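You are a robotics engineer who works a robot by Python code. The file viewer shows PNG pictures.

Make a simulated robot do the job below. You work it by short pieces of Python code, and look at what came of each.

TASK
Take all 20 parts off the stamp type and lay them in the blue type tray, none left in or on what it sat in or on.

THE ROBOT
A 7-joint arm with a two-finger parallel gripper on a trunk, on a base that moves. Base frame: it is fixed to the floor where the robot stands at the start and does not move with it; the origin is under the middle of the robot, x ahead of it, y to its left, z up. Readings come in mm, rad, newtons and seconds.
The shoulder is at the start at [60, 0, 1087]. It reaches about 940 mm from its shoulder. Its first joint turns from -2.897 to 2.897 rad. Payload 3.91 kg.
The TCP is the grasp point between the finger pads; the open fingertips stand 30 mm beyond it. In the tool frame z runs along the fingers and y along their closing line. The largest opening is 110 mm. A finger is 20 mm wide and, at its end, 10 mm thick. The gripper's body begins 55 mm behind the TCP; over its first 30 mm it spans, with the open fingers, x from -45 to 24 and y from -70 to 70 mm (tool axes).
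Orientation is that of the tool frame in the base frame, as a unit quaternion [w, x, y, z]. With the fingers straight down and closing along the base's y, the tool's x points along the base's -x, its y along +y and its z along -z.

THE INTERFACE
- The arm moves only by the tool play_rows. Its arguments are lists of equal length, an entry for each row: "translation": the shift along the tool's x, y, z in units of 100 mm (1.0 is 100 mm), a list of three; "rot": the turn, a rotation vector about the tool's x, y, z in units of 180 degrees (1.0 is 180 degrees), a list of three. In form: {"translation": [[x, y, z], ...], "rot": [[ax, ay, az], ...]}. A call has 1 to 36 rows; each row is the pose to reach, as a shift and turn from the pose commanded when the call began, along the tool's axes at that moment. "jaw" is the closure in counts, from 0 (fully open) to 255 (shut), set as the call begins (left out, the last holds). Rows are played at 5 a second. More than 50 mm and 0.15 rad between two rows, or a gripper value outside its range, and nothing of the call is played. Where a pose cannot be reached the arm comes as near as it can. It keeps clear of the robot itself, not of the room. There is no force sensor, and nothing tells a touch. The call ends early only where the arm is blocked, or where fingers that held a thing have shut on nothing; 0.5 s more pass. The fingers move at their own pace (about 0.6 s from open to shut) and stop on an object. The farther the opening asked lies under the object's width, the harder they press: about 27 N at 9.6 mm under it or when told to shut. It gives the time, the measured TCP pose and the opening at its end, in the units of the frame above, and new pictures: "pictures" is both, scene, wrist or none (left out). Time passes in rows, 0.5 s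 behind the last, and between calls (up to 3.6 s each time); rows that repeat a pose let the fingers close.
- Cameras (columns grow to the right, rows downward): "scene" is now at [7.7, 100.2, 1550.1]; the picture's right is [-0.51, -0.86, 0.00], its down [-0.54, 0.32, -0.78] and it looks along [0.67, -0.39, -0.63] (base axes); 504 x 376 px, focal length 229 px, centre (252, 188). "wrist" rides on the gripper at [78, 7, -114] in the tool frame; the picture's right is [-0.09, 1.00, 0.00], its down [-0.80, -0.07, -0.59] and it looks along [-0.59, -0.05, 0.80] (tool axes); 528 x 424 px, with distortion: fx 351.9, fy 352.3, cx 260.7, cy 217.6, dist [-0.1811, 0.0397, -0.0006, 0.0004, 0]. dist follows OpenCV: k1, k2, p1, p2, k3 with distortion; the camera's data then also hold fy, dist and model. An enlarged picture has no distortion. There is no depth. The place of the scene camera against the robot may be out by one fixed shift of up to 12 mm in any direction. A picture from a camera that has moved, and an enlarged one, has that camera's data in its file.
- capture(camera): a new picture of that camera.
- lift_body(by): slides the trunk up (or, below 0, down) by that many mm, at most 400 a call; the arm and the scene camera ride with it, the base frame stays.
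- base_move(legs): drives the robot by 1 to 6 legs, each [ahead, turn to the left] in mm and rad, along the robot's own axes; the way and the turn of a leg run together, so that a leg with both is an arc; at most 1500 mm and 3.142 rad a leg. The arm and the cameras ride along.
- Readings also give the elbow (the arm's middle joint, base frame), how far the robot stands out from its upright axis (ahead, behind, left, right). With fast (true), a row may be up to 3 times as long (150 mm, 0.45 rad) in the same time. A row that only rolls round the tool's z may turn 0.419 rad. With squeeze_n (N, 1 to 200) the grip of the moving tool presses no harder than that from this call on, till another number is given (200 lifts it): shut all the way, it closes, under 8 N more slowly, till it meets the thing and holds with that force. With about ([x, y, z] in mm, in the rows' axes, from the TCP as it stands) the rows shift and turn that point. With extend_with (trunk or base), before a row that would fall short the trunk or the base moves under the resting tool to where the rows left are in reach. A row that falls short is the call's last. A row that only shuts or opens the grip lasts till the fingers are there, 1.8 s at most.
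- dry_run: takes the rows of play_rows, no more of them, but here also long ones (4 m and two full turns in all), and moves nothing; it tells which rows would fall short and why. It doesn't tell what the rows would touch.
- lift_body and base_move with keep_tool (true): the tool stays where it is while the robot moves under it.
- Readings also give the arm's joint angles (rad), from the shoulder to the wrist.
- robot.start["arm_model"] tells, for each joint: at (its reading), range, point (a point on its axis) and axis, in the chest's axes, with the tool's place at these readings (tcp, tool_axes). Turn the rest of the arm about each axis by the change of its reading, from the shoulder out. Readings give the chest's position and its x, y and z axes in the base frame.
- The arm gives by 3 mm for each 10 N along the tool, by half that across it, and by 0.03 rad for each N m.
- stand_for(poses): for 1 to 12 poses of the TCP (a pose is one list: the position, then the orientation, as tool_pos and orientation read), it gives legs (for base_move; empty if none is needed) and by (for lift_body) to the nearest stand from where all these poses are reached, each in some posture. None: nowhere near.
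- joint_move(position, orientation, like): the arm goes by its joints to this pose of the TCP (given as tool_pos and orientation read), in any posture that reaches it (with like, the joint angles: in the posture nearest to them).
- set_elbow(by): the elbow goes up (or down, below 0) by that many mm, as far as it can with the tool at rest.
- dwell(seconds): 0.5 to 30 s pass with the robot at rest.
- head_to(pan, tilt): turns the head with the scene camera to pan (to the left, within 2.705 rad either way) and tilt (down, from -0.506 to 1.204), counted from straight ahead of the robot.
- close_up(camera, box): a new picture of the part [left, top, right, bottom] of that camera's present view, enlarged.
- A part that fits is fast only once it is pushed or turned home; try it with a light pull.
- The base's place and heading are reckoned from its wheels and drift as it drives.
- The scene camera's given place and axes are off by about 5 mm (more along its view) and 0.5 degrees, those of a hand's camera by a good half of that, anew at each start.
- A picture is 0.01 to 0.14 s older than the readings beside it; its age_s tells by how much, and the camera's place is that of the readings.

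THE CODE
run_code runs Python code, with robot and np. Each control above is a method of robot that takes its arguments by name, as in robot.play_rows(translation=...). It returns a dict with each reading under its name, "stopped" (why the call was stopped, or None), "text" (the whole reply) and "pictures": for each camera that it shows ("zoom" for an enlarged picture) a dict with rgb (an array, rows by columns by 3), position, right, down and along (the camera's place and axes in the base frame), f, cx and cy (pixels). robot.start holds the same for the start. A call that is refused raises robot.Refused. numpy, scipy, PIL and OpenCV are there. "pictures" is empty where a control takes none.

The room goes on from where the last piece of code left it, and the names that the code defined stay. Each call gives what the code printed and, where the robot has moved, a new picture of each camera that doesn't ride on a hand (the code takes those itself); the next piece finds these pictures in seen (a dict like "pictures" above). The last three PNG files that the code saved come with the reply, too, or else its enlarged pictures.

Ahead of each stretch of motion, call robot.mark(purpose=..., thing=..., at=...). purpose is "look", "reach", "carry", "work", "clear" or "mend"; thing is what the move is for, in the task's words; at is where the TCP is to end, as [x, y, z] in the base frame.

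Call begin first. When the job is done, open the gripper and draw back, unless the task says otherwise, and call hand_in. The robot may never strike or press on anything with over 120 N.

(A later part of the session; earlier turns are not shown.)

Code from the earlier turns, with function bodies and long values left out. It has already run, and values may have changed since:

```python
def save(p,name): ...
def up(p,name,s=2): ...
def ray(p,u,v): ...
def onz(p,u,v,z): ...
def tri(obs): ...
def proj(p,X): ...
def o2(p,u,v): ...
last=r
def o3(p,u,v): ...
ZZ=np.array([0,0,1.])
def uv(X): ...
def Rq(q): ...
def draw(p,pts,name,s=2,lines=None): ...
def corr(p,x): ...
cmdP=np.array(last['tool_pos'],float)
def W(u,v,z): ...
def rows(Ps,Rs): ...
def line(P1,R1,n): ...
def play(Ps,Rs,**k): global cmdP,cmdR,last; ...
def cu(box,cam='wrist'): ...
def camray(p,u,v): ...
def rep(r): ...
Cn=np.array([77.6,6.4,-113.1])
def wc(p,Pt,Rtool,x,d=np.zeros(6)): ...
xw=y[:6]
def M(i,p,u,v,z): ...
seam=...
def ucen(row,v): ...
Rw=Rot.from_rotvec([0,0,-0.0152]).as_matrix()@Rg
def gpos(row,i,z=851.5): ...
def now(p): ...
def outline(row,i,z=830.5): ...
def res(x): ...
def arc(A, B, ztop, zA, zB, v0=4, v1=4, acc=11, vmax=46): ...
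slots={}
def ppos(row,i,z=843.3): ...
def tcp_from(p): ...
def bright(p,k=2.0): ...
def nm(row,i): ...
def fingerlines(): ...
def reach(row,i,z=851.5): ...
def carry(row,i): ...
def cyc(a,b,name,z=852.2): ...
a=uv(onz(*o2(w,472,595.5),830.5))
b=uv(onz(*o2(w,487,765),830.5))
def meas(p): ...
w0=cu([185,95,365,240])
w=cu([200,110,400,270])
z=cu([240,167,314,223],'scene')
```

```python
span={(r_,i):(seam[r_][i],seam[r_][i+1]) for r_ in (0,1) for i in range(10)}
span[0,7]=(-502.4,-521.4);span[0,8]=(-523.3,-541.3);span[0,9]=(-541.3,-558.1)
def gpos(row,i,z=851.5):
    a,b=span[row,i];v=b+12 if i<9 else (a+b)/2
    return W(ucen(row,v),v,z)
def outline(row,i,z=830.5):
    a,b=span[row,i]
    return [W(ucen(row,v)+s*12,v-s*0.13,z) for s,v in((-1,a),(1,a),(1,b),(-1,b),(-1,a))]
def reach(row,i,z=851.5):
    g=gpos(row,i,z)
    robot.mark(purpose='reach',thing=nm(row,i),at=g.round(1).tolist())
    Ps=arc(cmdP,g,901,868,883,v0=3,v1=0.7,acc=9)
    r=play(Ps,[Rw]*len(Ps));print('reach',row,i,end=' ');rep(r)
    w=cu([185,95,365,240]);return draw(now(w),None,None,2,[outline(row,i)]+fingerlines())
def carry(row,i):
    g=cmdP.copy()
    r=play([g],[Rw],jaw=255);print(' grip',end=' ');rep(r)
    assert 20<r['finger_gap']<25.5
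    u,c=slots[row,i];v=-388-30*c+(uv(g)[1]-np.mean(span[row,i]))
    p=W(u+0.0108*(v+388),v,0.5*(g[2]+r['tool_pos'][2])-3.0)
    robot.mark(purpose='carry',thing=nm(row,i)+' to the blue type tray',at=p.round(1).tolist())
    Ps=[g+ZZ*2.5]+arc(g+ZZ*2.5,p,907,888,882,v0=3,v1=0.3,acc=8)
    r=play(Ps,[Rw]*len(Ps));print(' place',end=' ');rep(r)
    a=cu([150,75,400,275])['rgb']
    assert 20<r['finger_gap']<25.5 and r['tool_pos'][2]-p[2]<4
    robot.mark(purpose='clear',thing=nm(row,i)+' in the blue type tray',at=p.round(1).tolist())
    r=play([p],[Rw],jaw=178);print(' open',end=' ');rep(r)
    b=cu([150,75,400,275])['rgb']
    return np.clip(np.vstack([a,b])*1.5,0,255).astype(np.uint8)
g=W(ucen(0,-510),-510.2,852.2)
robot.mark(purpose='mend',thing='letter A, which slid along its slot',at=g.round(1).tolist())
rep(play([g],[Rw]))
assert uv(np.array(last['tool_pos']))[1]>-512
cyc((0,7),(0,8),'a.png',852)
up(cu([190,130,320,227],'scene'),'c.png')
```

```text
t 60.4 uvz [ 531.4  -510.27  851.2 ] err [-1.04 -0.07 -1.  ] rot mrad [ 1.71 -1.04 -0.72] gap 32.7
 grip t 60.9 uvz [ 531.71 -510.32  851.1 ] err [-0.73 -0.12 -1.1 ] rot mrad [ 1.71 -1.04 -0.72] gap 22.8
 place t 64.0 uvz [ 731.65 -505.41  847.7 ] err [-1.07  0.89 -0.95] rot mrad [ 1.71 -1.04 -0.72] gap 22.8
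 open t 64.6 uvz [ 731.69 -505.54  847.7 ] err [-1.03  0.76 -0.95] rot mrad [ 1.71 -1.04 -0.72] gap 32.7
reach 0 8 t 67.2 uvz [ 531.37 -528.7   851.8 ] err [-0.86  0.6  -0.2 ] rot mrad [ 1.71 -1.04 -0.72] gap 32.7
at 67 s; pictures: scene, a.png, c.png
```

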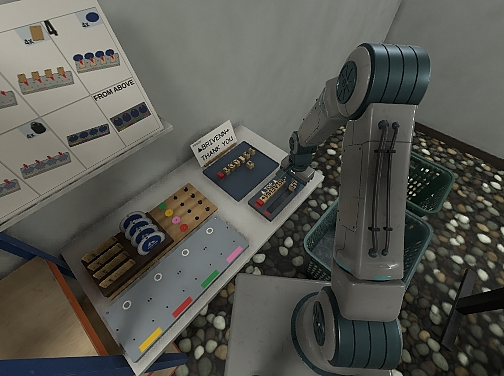

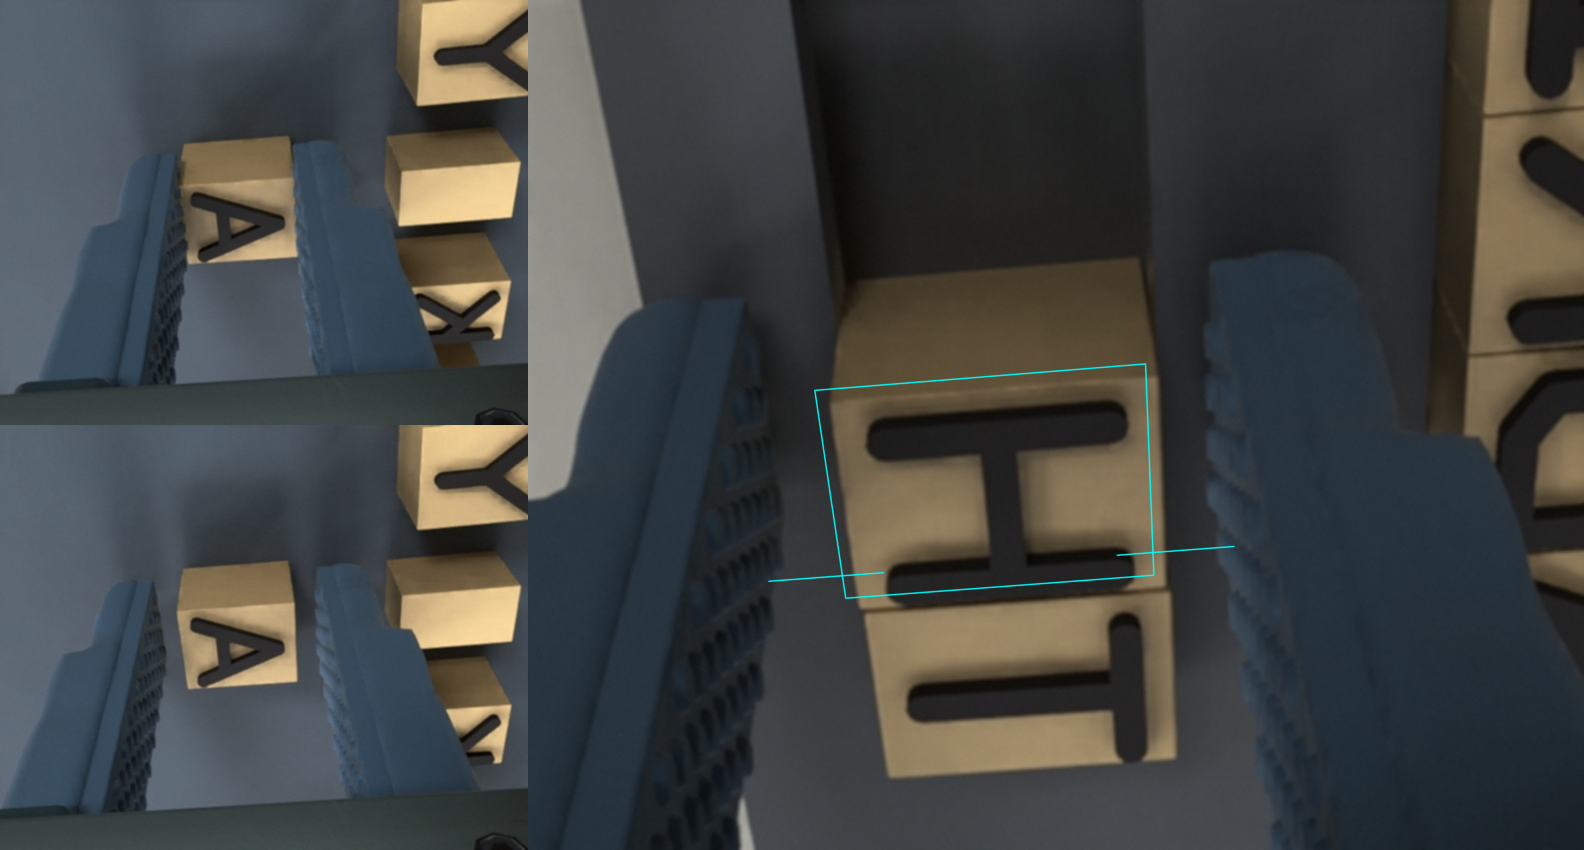

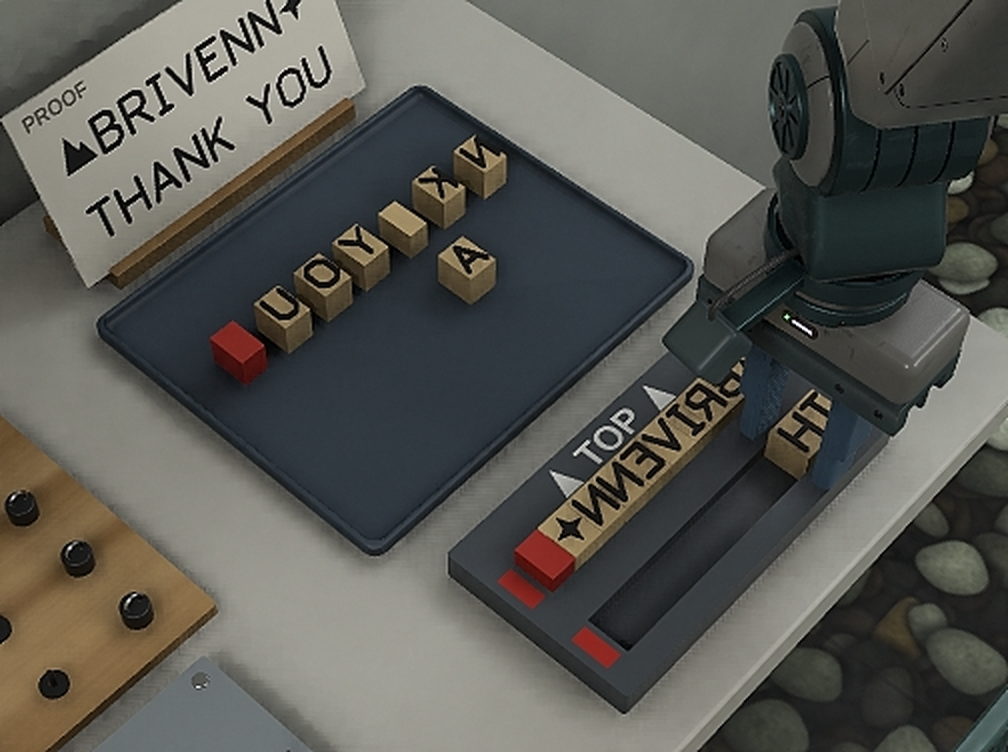

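```python
span[0,9]=(-542,-558.8)
cyc((0,8),(0,9),'a.png',852)
up(cu([190,130,320,227],'scene'),'c.png')
```

```text
grip t 67.8 uvz [ 533.12 -528.6   851.9 ] err [ 0.89  0.7  -0.1 ] rot mrad [ 1.71 -1.04 -0.72] gap 23.0
 place t 70.9 uvz [ 732.39 -534.99  849.4 ] err [-0.02  0.01  0.45] rot mrad [ 1.71 -1.04 -0.72] gap 23.0
 open t 71.5 uvz [ 732.57 -535.09  849.2 ] err [ 0.15 -0.09  0.25] rot mrad [ 1.71 -1.04 -0.72] gap 32.9
reach 0 9 t 74.2 uvz [ 532.95 -551.15  853.3 ] err [ 0.95 -0.75  1.3 ] rot mrad [ 1.71 -1.04 -0.72] gap 32.9
at 74 s; pictures: scene, a.png, c.png
```

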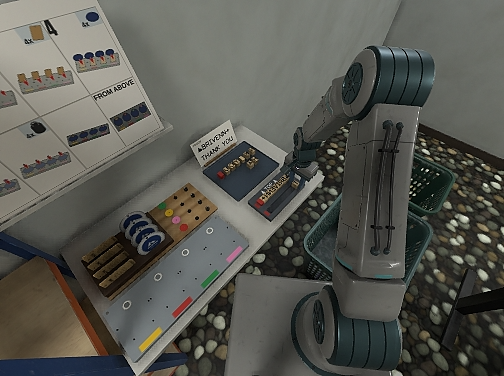

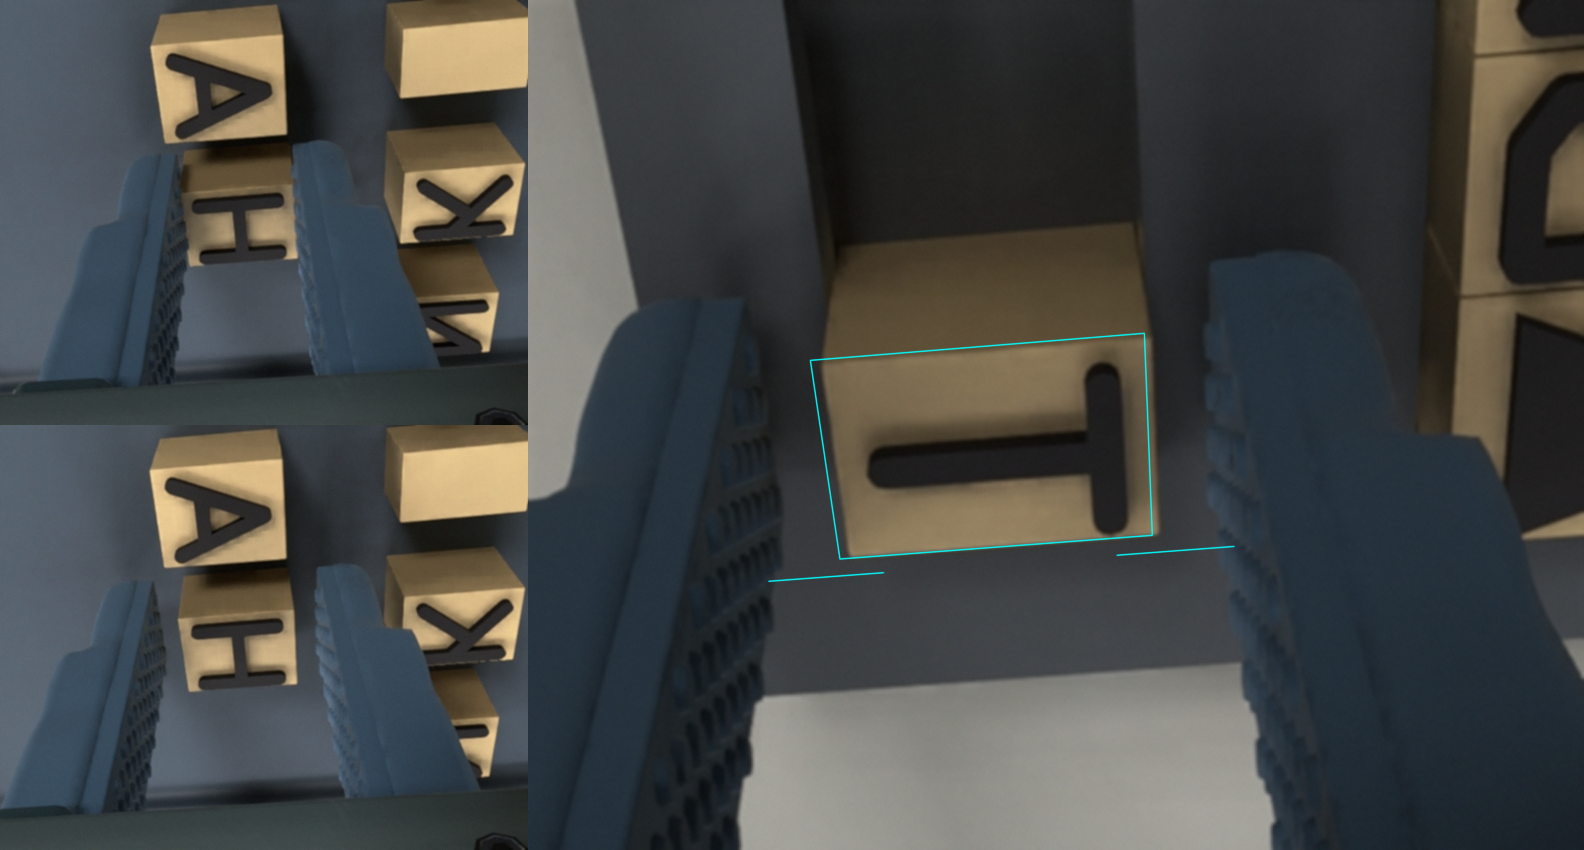

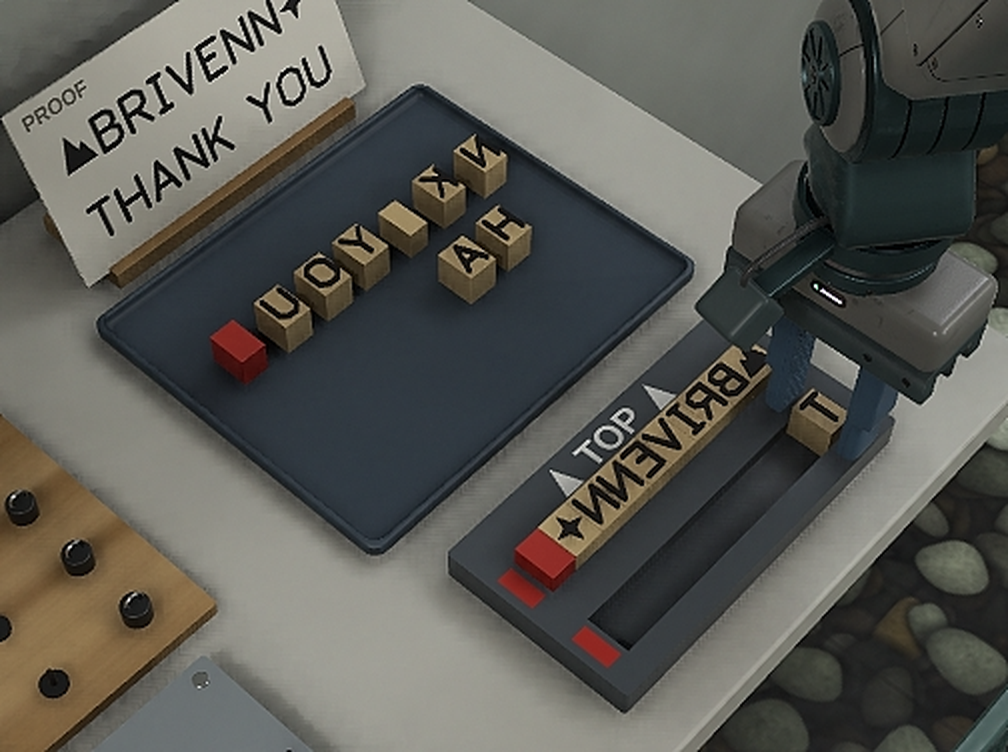

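```python
def ucen(row,v): return (533.75,579.9)[row]+0.0108*(v+388.3)
cyc((0,9),(1,0),'a.png',851.7)
up(cu([190,130,320,227],'scene'),'c.png')
```

```text
grip t 74.7 uvz [ 532.99 -551.28  853.1 ] err [ 0.99 -0.88  1.1 ] rot mrad [ 3.41 -2.09 -0.72] gap 22.8
 place t 77.6 uvz [ 733.5  -567.94  849.6 ] err [1.45 0.06 0.05] rot mrad [ 1.71 -1.04 -0.72] gap 22.8
 open t 78.1 uvz [ 733.15 -567.75  849.1 ] err [ 1.09  0.25 -0.45] rot mrad [ 1.71 -1.04 -0.72] gap 32.9
reach 1 0 t 80.9 uvz [ 579.79 -393.43  851.2 ] err [-0.06 -0.63 -0.5 ] rot mrad [ 1.71 -1.04 -0.72] gap 32.9
at 81 s; pictures: scene, a.png, c.png
```

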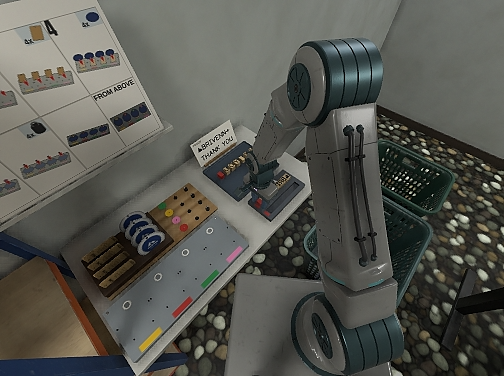

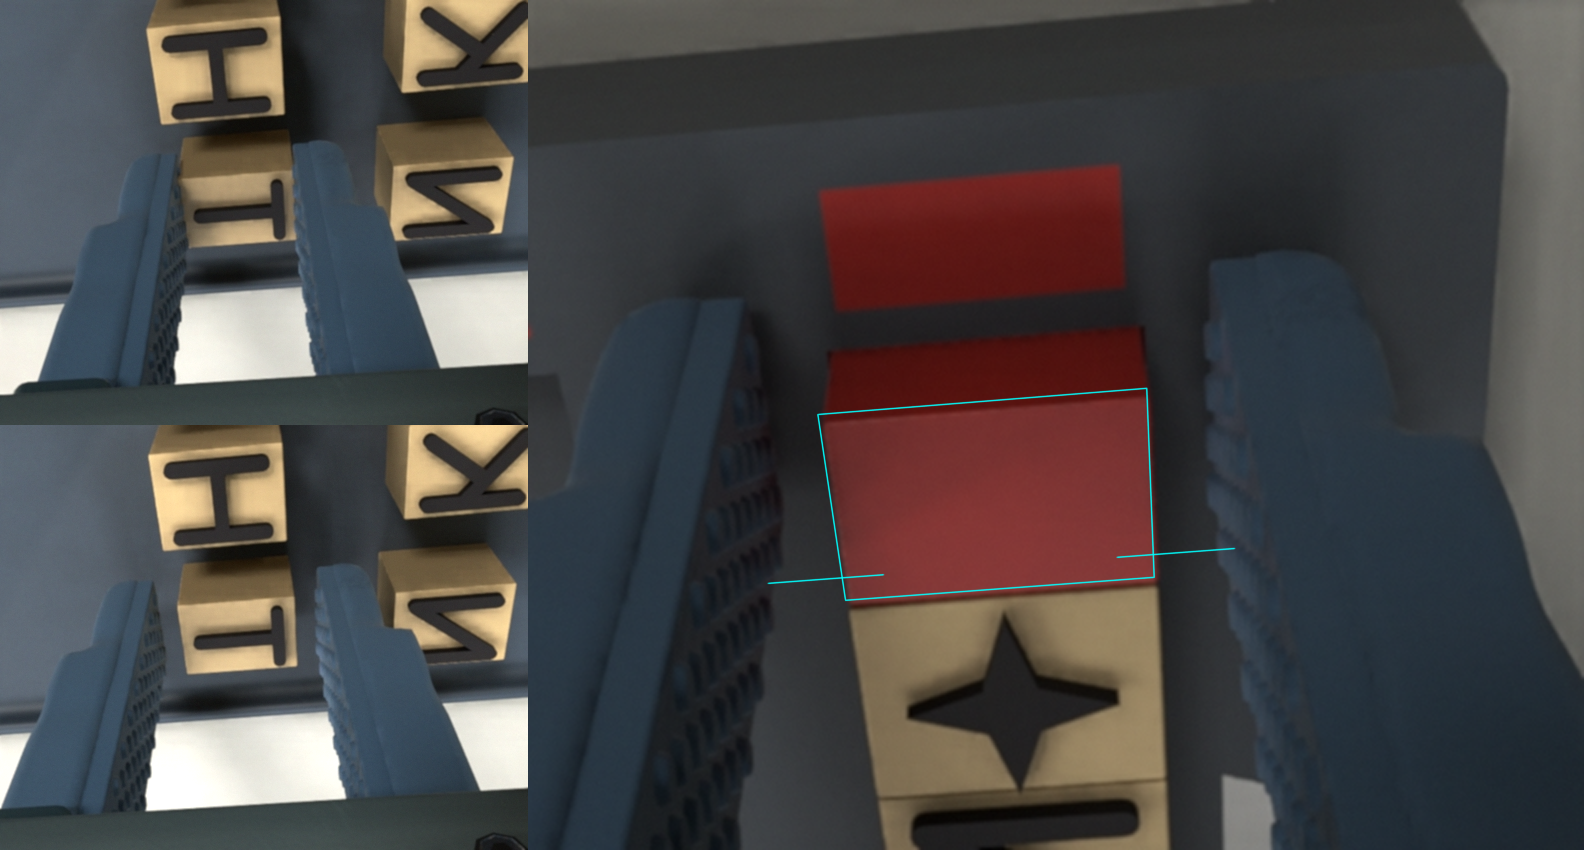

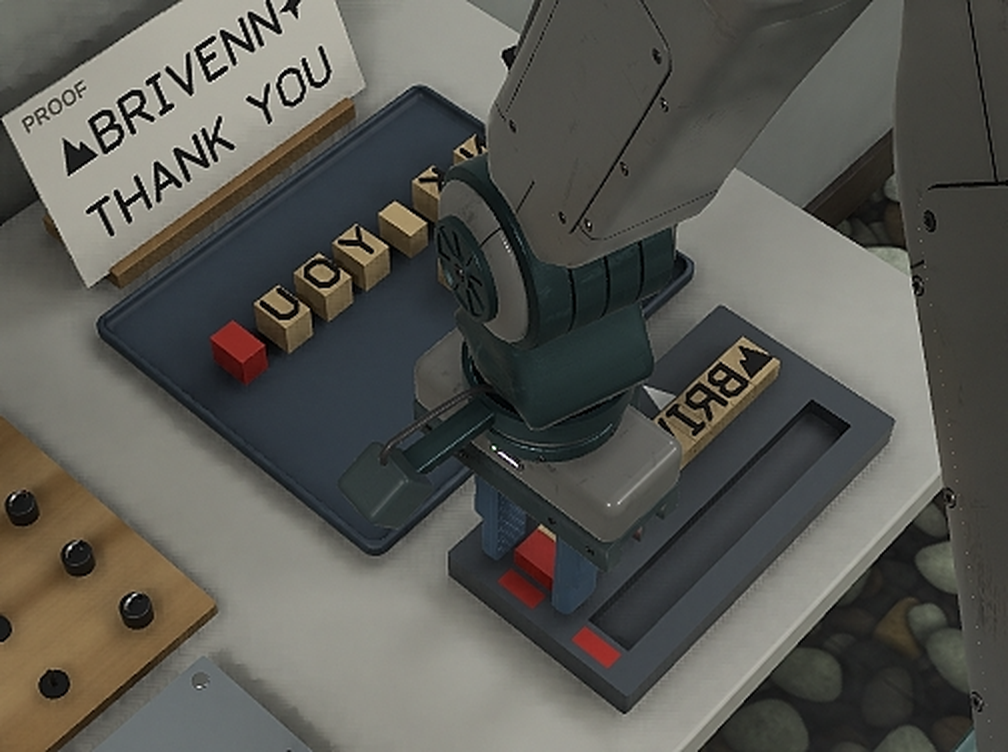

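```python
cyc((1,0),(1,1),'a.png',852)
up(cu([190,130,320,227],'scene'),'c.png')
```

```text
grip t 82.0 uvz [ 579.88 -393.48  851.5 ] err [ 0.03 -0.68 -0.2 ] rot mrad [ 3.41 -2.09 -0.72] gap 23.0
 place t 85.5 uvz [ 734.   -383.43  848.6 ] err [-0.04  0.67  0.  ] rot mrad [ 3.41 -2.09 -0.72] gap 23.0
 open t 86.1 uvz [ 733.8  -384.45  847.8 ] err [-0.25 -0.35 -0.8 ] rot mrad [ 3.41 -2.09 -0.72] gap 32.8
reach 1 1 t 88.5 uvz [ 580.2  -412.54  851.7 ] err [ 0.55 -0.64 -0.3 ] rot mrad [ 3.41 -2.09 -0.72] gap 32.8
at 89 s; pictures: scene, a.png, c.png
```

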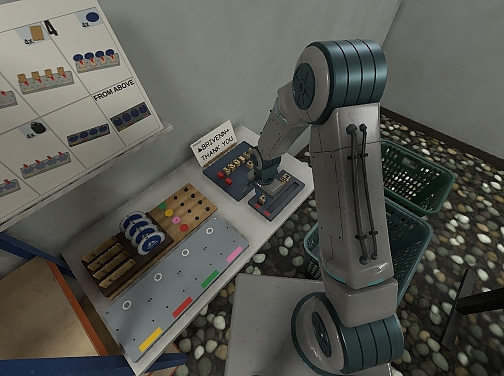

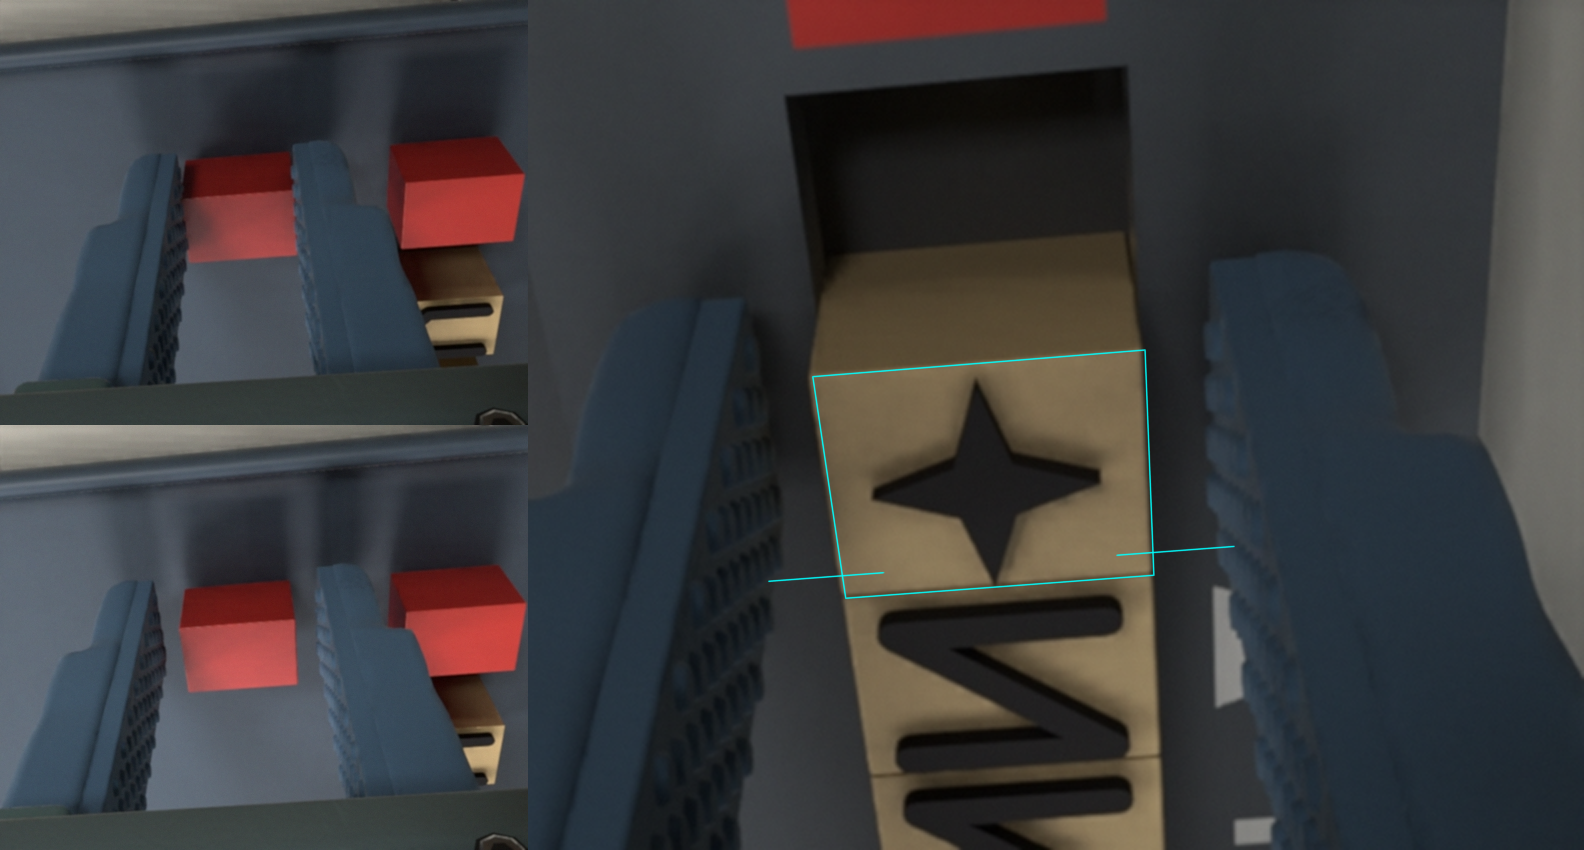

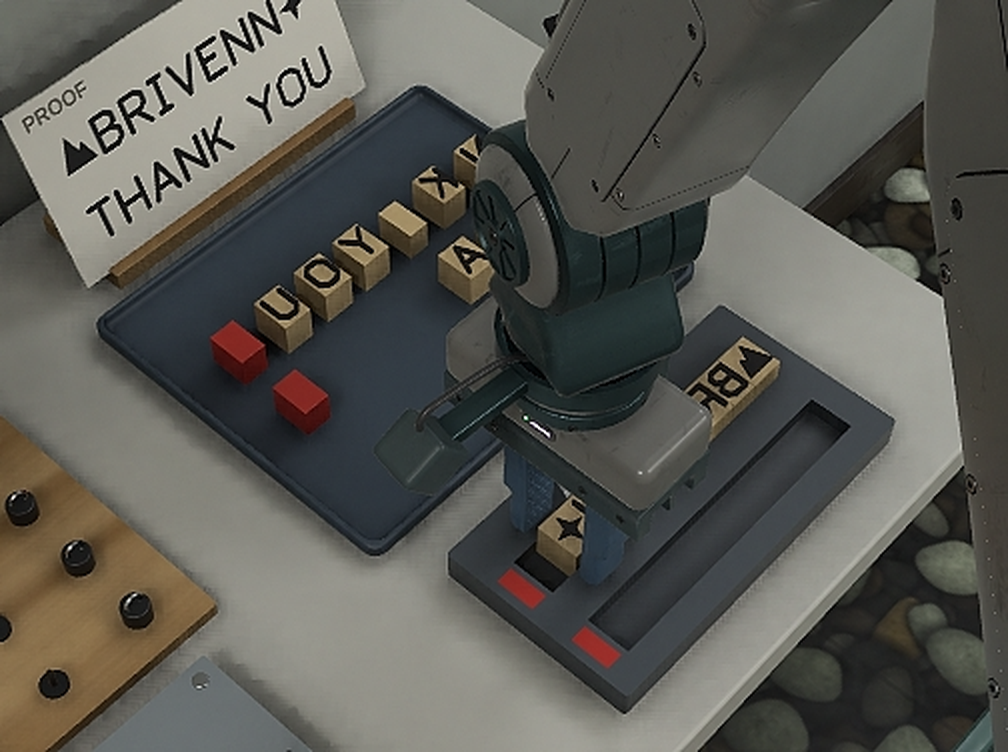

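```python
cyc((1,1),(1,2),'a.png',852)
```

```text
grip t 89.1 uvz [ 580.11 -412.5   851.8 ] err [ 0.46 -0.6  -0.2 ] rot mrad [ 3.41 -2.09 -0.72] gap 22.6
 place t 91.8 uvz [ 733.5  -416.43  848.  ] err [-0.2  -0.88 -0.9 ] rot mrad [ 3.41 -2.09 -0.72] gap 22.6
 open t 92.4 uvz [ 733.59 -416.48  847.9 ] err [-0.12 -0.93 -1.  ] rot mrad [ 3.41 -2.09 -0.72] gap 32.9
reach 1 2 t 94.8 uvz [ 579.77 -431.1   852.7 ] err [ 0.31 -1.4   0.7 ] rot mrad [ 3.41 -2.09 -0.72] gap 32.9
at 95 s; pictures: scene, a.png
```

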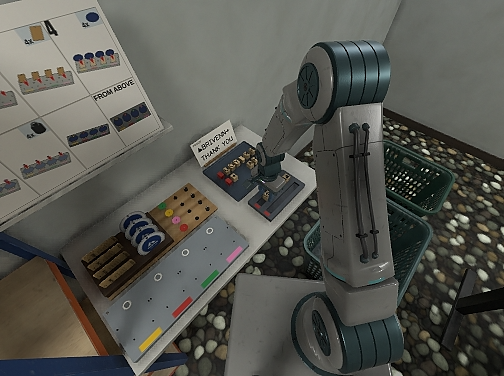

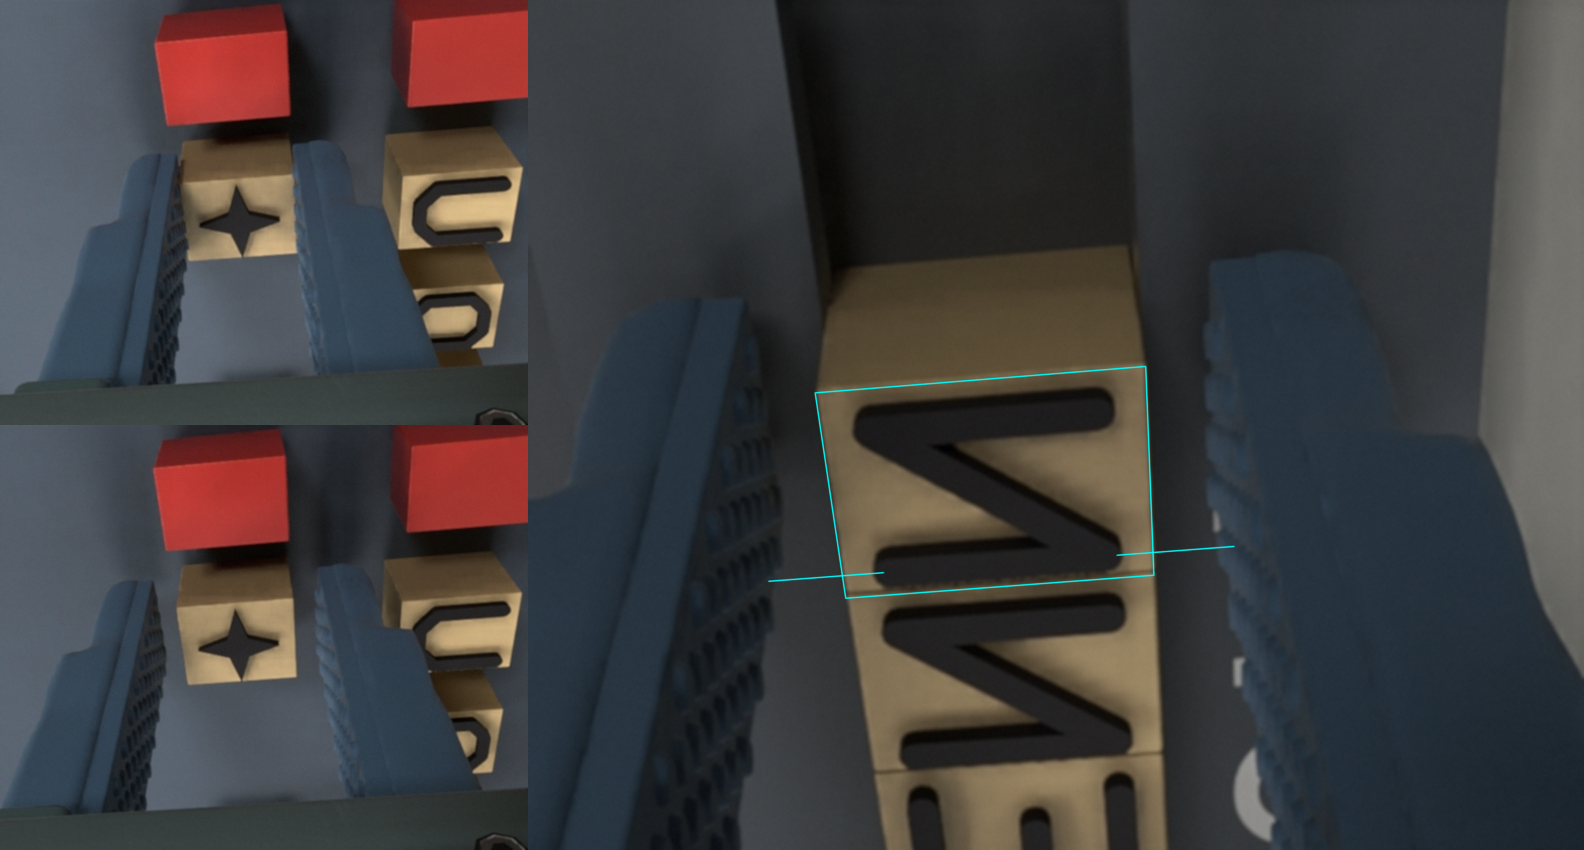

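```python
def gpos(row,i,z=851.5):
    a,b=span[row,i];v=b+12.5 if i<9 else (a+b)/2
    return W(ucen(row,v),v,z)
cyc((1,2),(1,3),'a.png',852)
```

```text
grip t 95.4 uvz [ 579.95 -430.97  852.7 ] err [ 0.49 -1.27  0.7 ] rot mrad [ 3.41 -2.09 -0.72] gap 22.7
 place t 98.1 uvz [ 734.22 -444.76  849.3 ] err [ 0.84  0.14 -0.05] rot mrad [ 3.41 -2.09 -0.72] gap 22.7
 open t 98.6 uvz [ 733.64 -445.02  847.9 ] err [ 0.25 -0.12 -1.45] rot mrad [ 3.41 -2.09 -0.72] gap 32.8
reach 1 3 t 101.0 uvz [ 579.22 -446.65  852.  ] err [-0.04  0.52  0.  ] rot mrad [ 3.41 -2.09 -0.72] gap 32.8
at 101 s; pictures: scene, a.png
```

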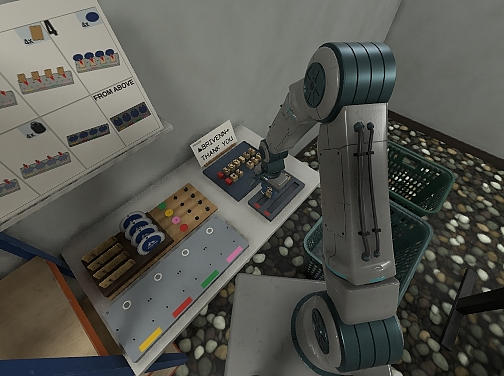

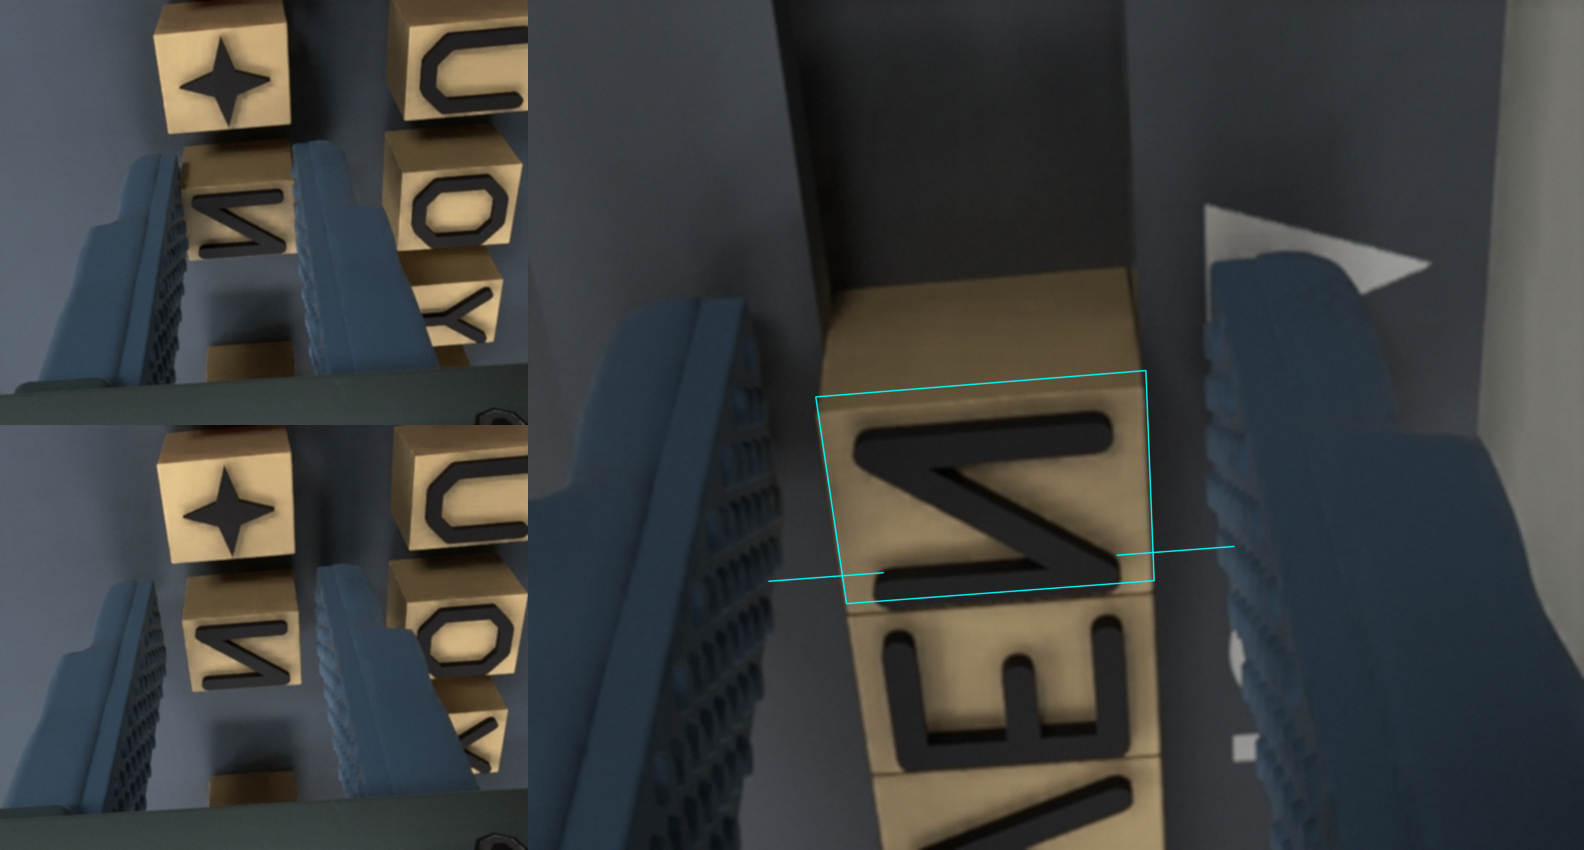

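```python
cyc((1,3),(1,4),'a.png',852)
up(cu([190,130,320,227],'scene'),'c.png')
```

```text
grip t 101.6 uvz [ 579.36 -446.61  851.9 ] err [ 0.09  0.56 -0.1 ] rot mrad [ 3.41 -2.09 -0.72] gap 22.8
 place t 104.4 uvz [ 734.17 -474.15  848.6 ] err [ 1.1   0.33 -0.35] rot mrad [ 5.12 -3.13 -0.72] gap 22.8
 open t 104.9 uvz [ 734.17 -473.93  848.7 ] err [ 1.11  0.56 -0.25] rot mrad [ 3.41 -2.09 -0.72] gap 33.0
reach 1 4 t 107.4 uvz [ 579.19 -463.61  852.3 ] err [ 0.1  -0.31  0.3 ] rot mrad [ 3.41 -2.09 -0.72] gap 33.0
at 107 s; pictures: scene, a.png, c.png
```

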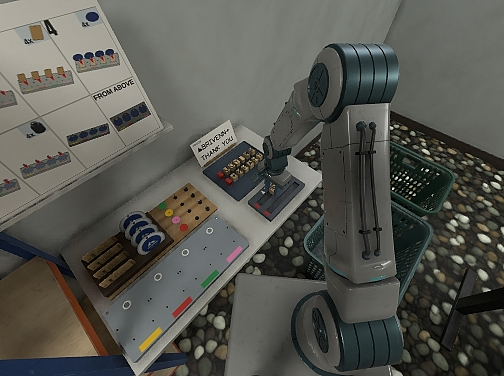

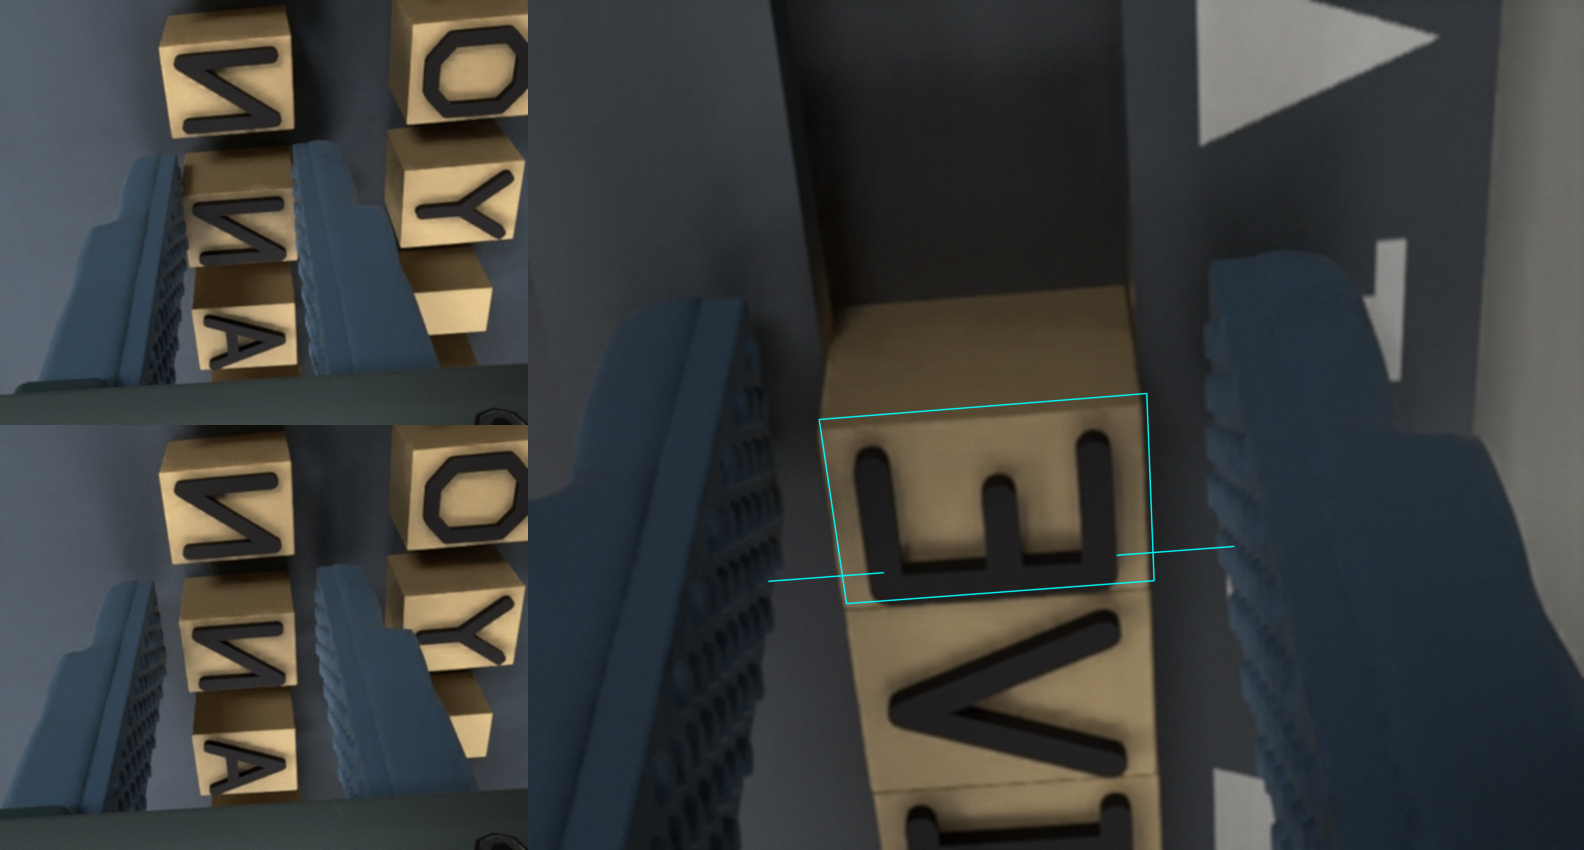

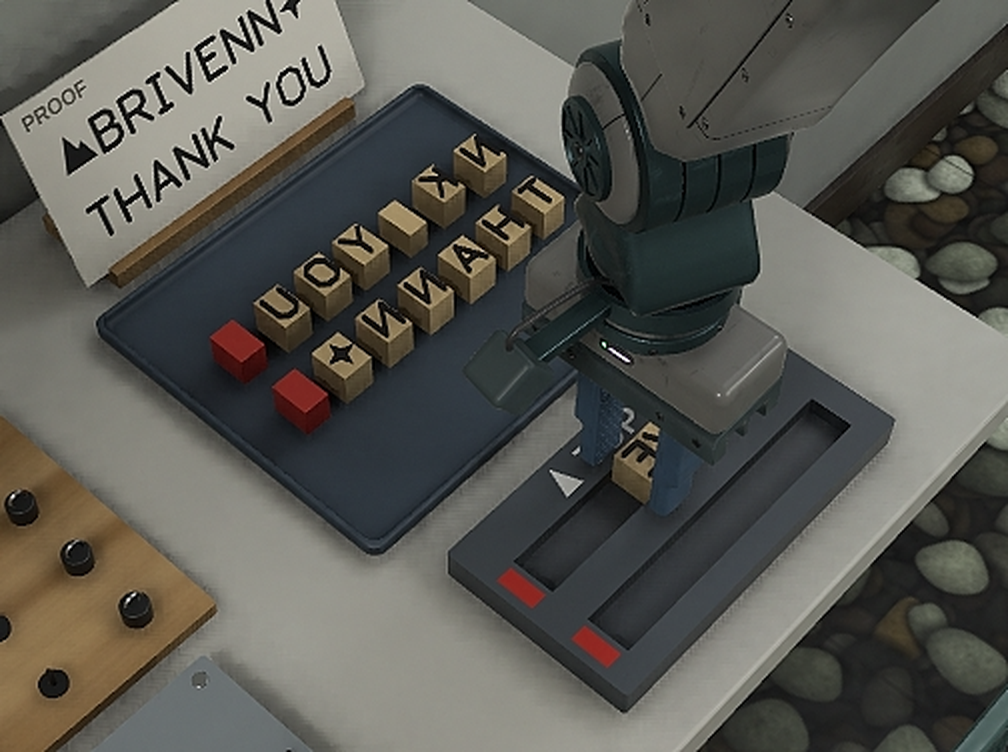

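```python
cyc((1,4),(1,5),'a.png',852)
```

```text
grip t 108.0 uvz [ 579.09 -463.78  852.  ] err [ 0.   -0.48  0.  ] rot mrad [ 5.12 -3.13 -0.72] gap 23.1
 place t 110.6 uvz [ 689.3  -414.41  849.  ] err [ 1.58 -0.85  0.  ] rot mrad [ 1.05  1.71 -2.42] gap 23.1
 open t 111.1 uvz [ 688.66 -413.06  848.4 ] err [ 0.94  0.51 -0.6 ] rot mrad [ 1.05  1.71 -2.42] gap 32.7
reach 1 5 t 113.5 uvz [ 579.34 -482.13  852.5 ] err [ 0.45 -0.28  0.5 ] rot mrad [ 2.09  3.41 -2.42] gap 32.7
at 113 s; pictures: scene, a.png
```

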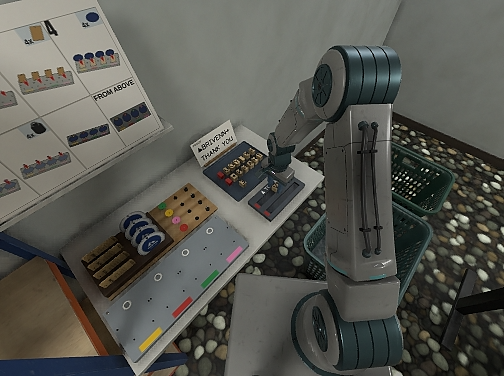

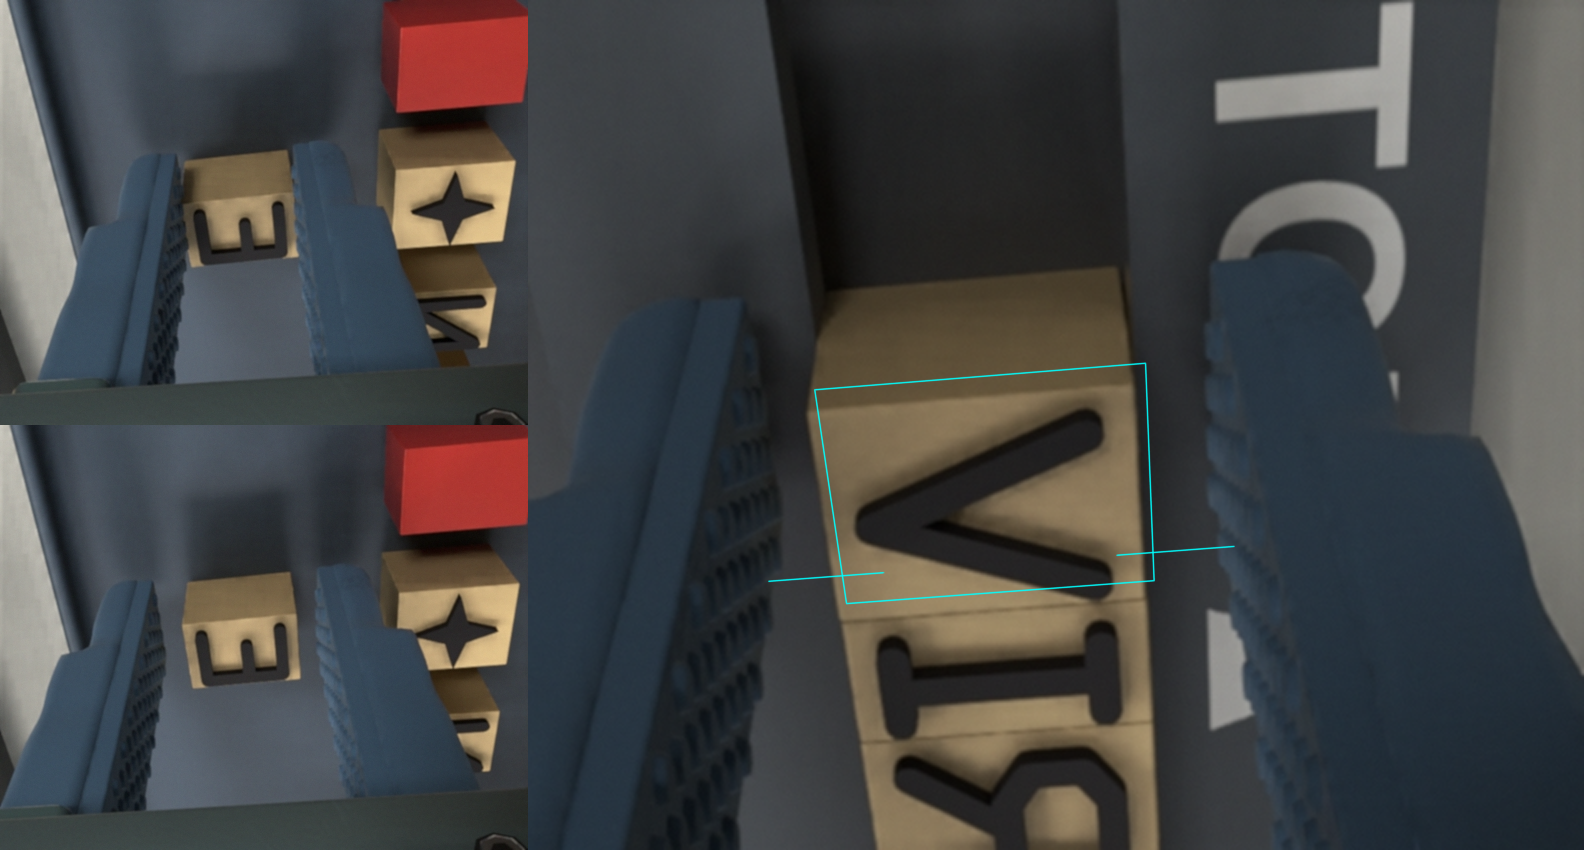

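```python
for i in range(6,10): span[1,i]=tuple(np.array(span[1,i])-1.0)
cyc((1,5),(1,6),'a.png',851.7)
```

```text
grip t 114.2 uvz [ 579.02 -482.08  852.6 ] err [ 0.13 -0.23  0.6 ] rot mrad [ 4.84  4.07 -2.42] gap 23.0
 place t 116.7 uvz [ 688.7  -444.19  848.6 ] err [ 1.31  0.58 -0.7 ] rot mrad [ 2.09  3.41 -2.42] gap 23.0
 open t 117.3 uvz [ 688.88 -444.06  848.4 ] err [ 1.49  0.71 -0.9 ] rot mrad [ 1.05  1.71 -2.42] gap 32.9
reach 1 6 t 119.6 uvz [ 577.63 -494.12  851.3 ] err [-1.12  0.98 -0.4 ] rot mrad [ 1.05  1.71 -2.42] gap 32.9
at 120 s; pictures: scene, a.png
```

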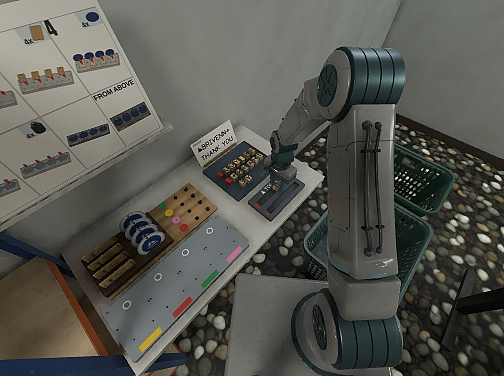

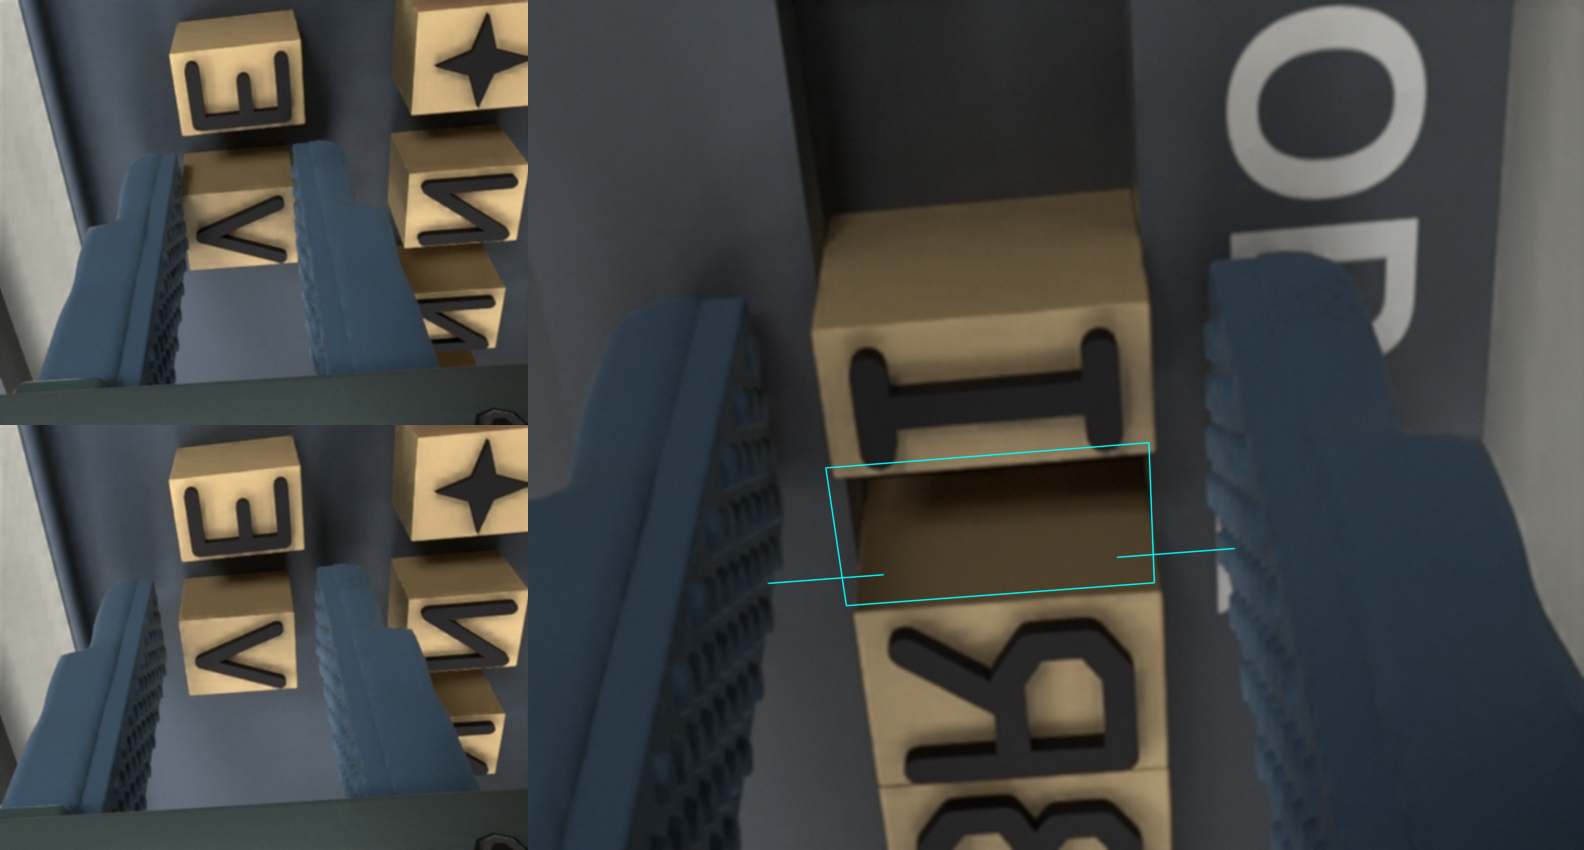

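```python
w=now(cu([185,95,365,240]))
a=uv(onz(*o2(w,451,316),830.5));b=uv(onz(*o2(w,467,465),830.5));print(a,b,uv(cmdP))
span[1,6]=(a[1],b[1])
cyc((1,6),(1,7),'a.png',852)
up(cu([190,130,320,227],'scene'),'c.png')
```

```text
[ 579.28 -484.24  830.5 ] [ 579.31 -496.26  830.5 ] [ 578.75 -495.1   851.7 ]
 grip t 120.1 uvz [ 577.76 -494.08  851.2 ] err [-0.99  1.02 -0.5 ] rot mrad [ 1.05  1.71 -2.42] gap 22.8
 place t 122.8 uvz [ 687.84 -483.    847.9 ] err [ 0.86 -0.15 -0.55] rot mrad [ 1.05  1.71 -2.42] gap 22.8
 open t 123.4 uvz [ 688.25 -482.88  847.6 ] err [ 1.27 -0.03 -0.85] rot mrad [ 3.8   2.37 -2.42] gap 33.0
reach 1 7 t 125.6 uvz [ 578.25 -513.24  853.  ] err [-0.3  -0.64  1.  ] rot mrad [ 3.8   2.37 -2.42] gap 33.0
at 126 s; pictures: scene, a.png, c.png
```

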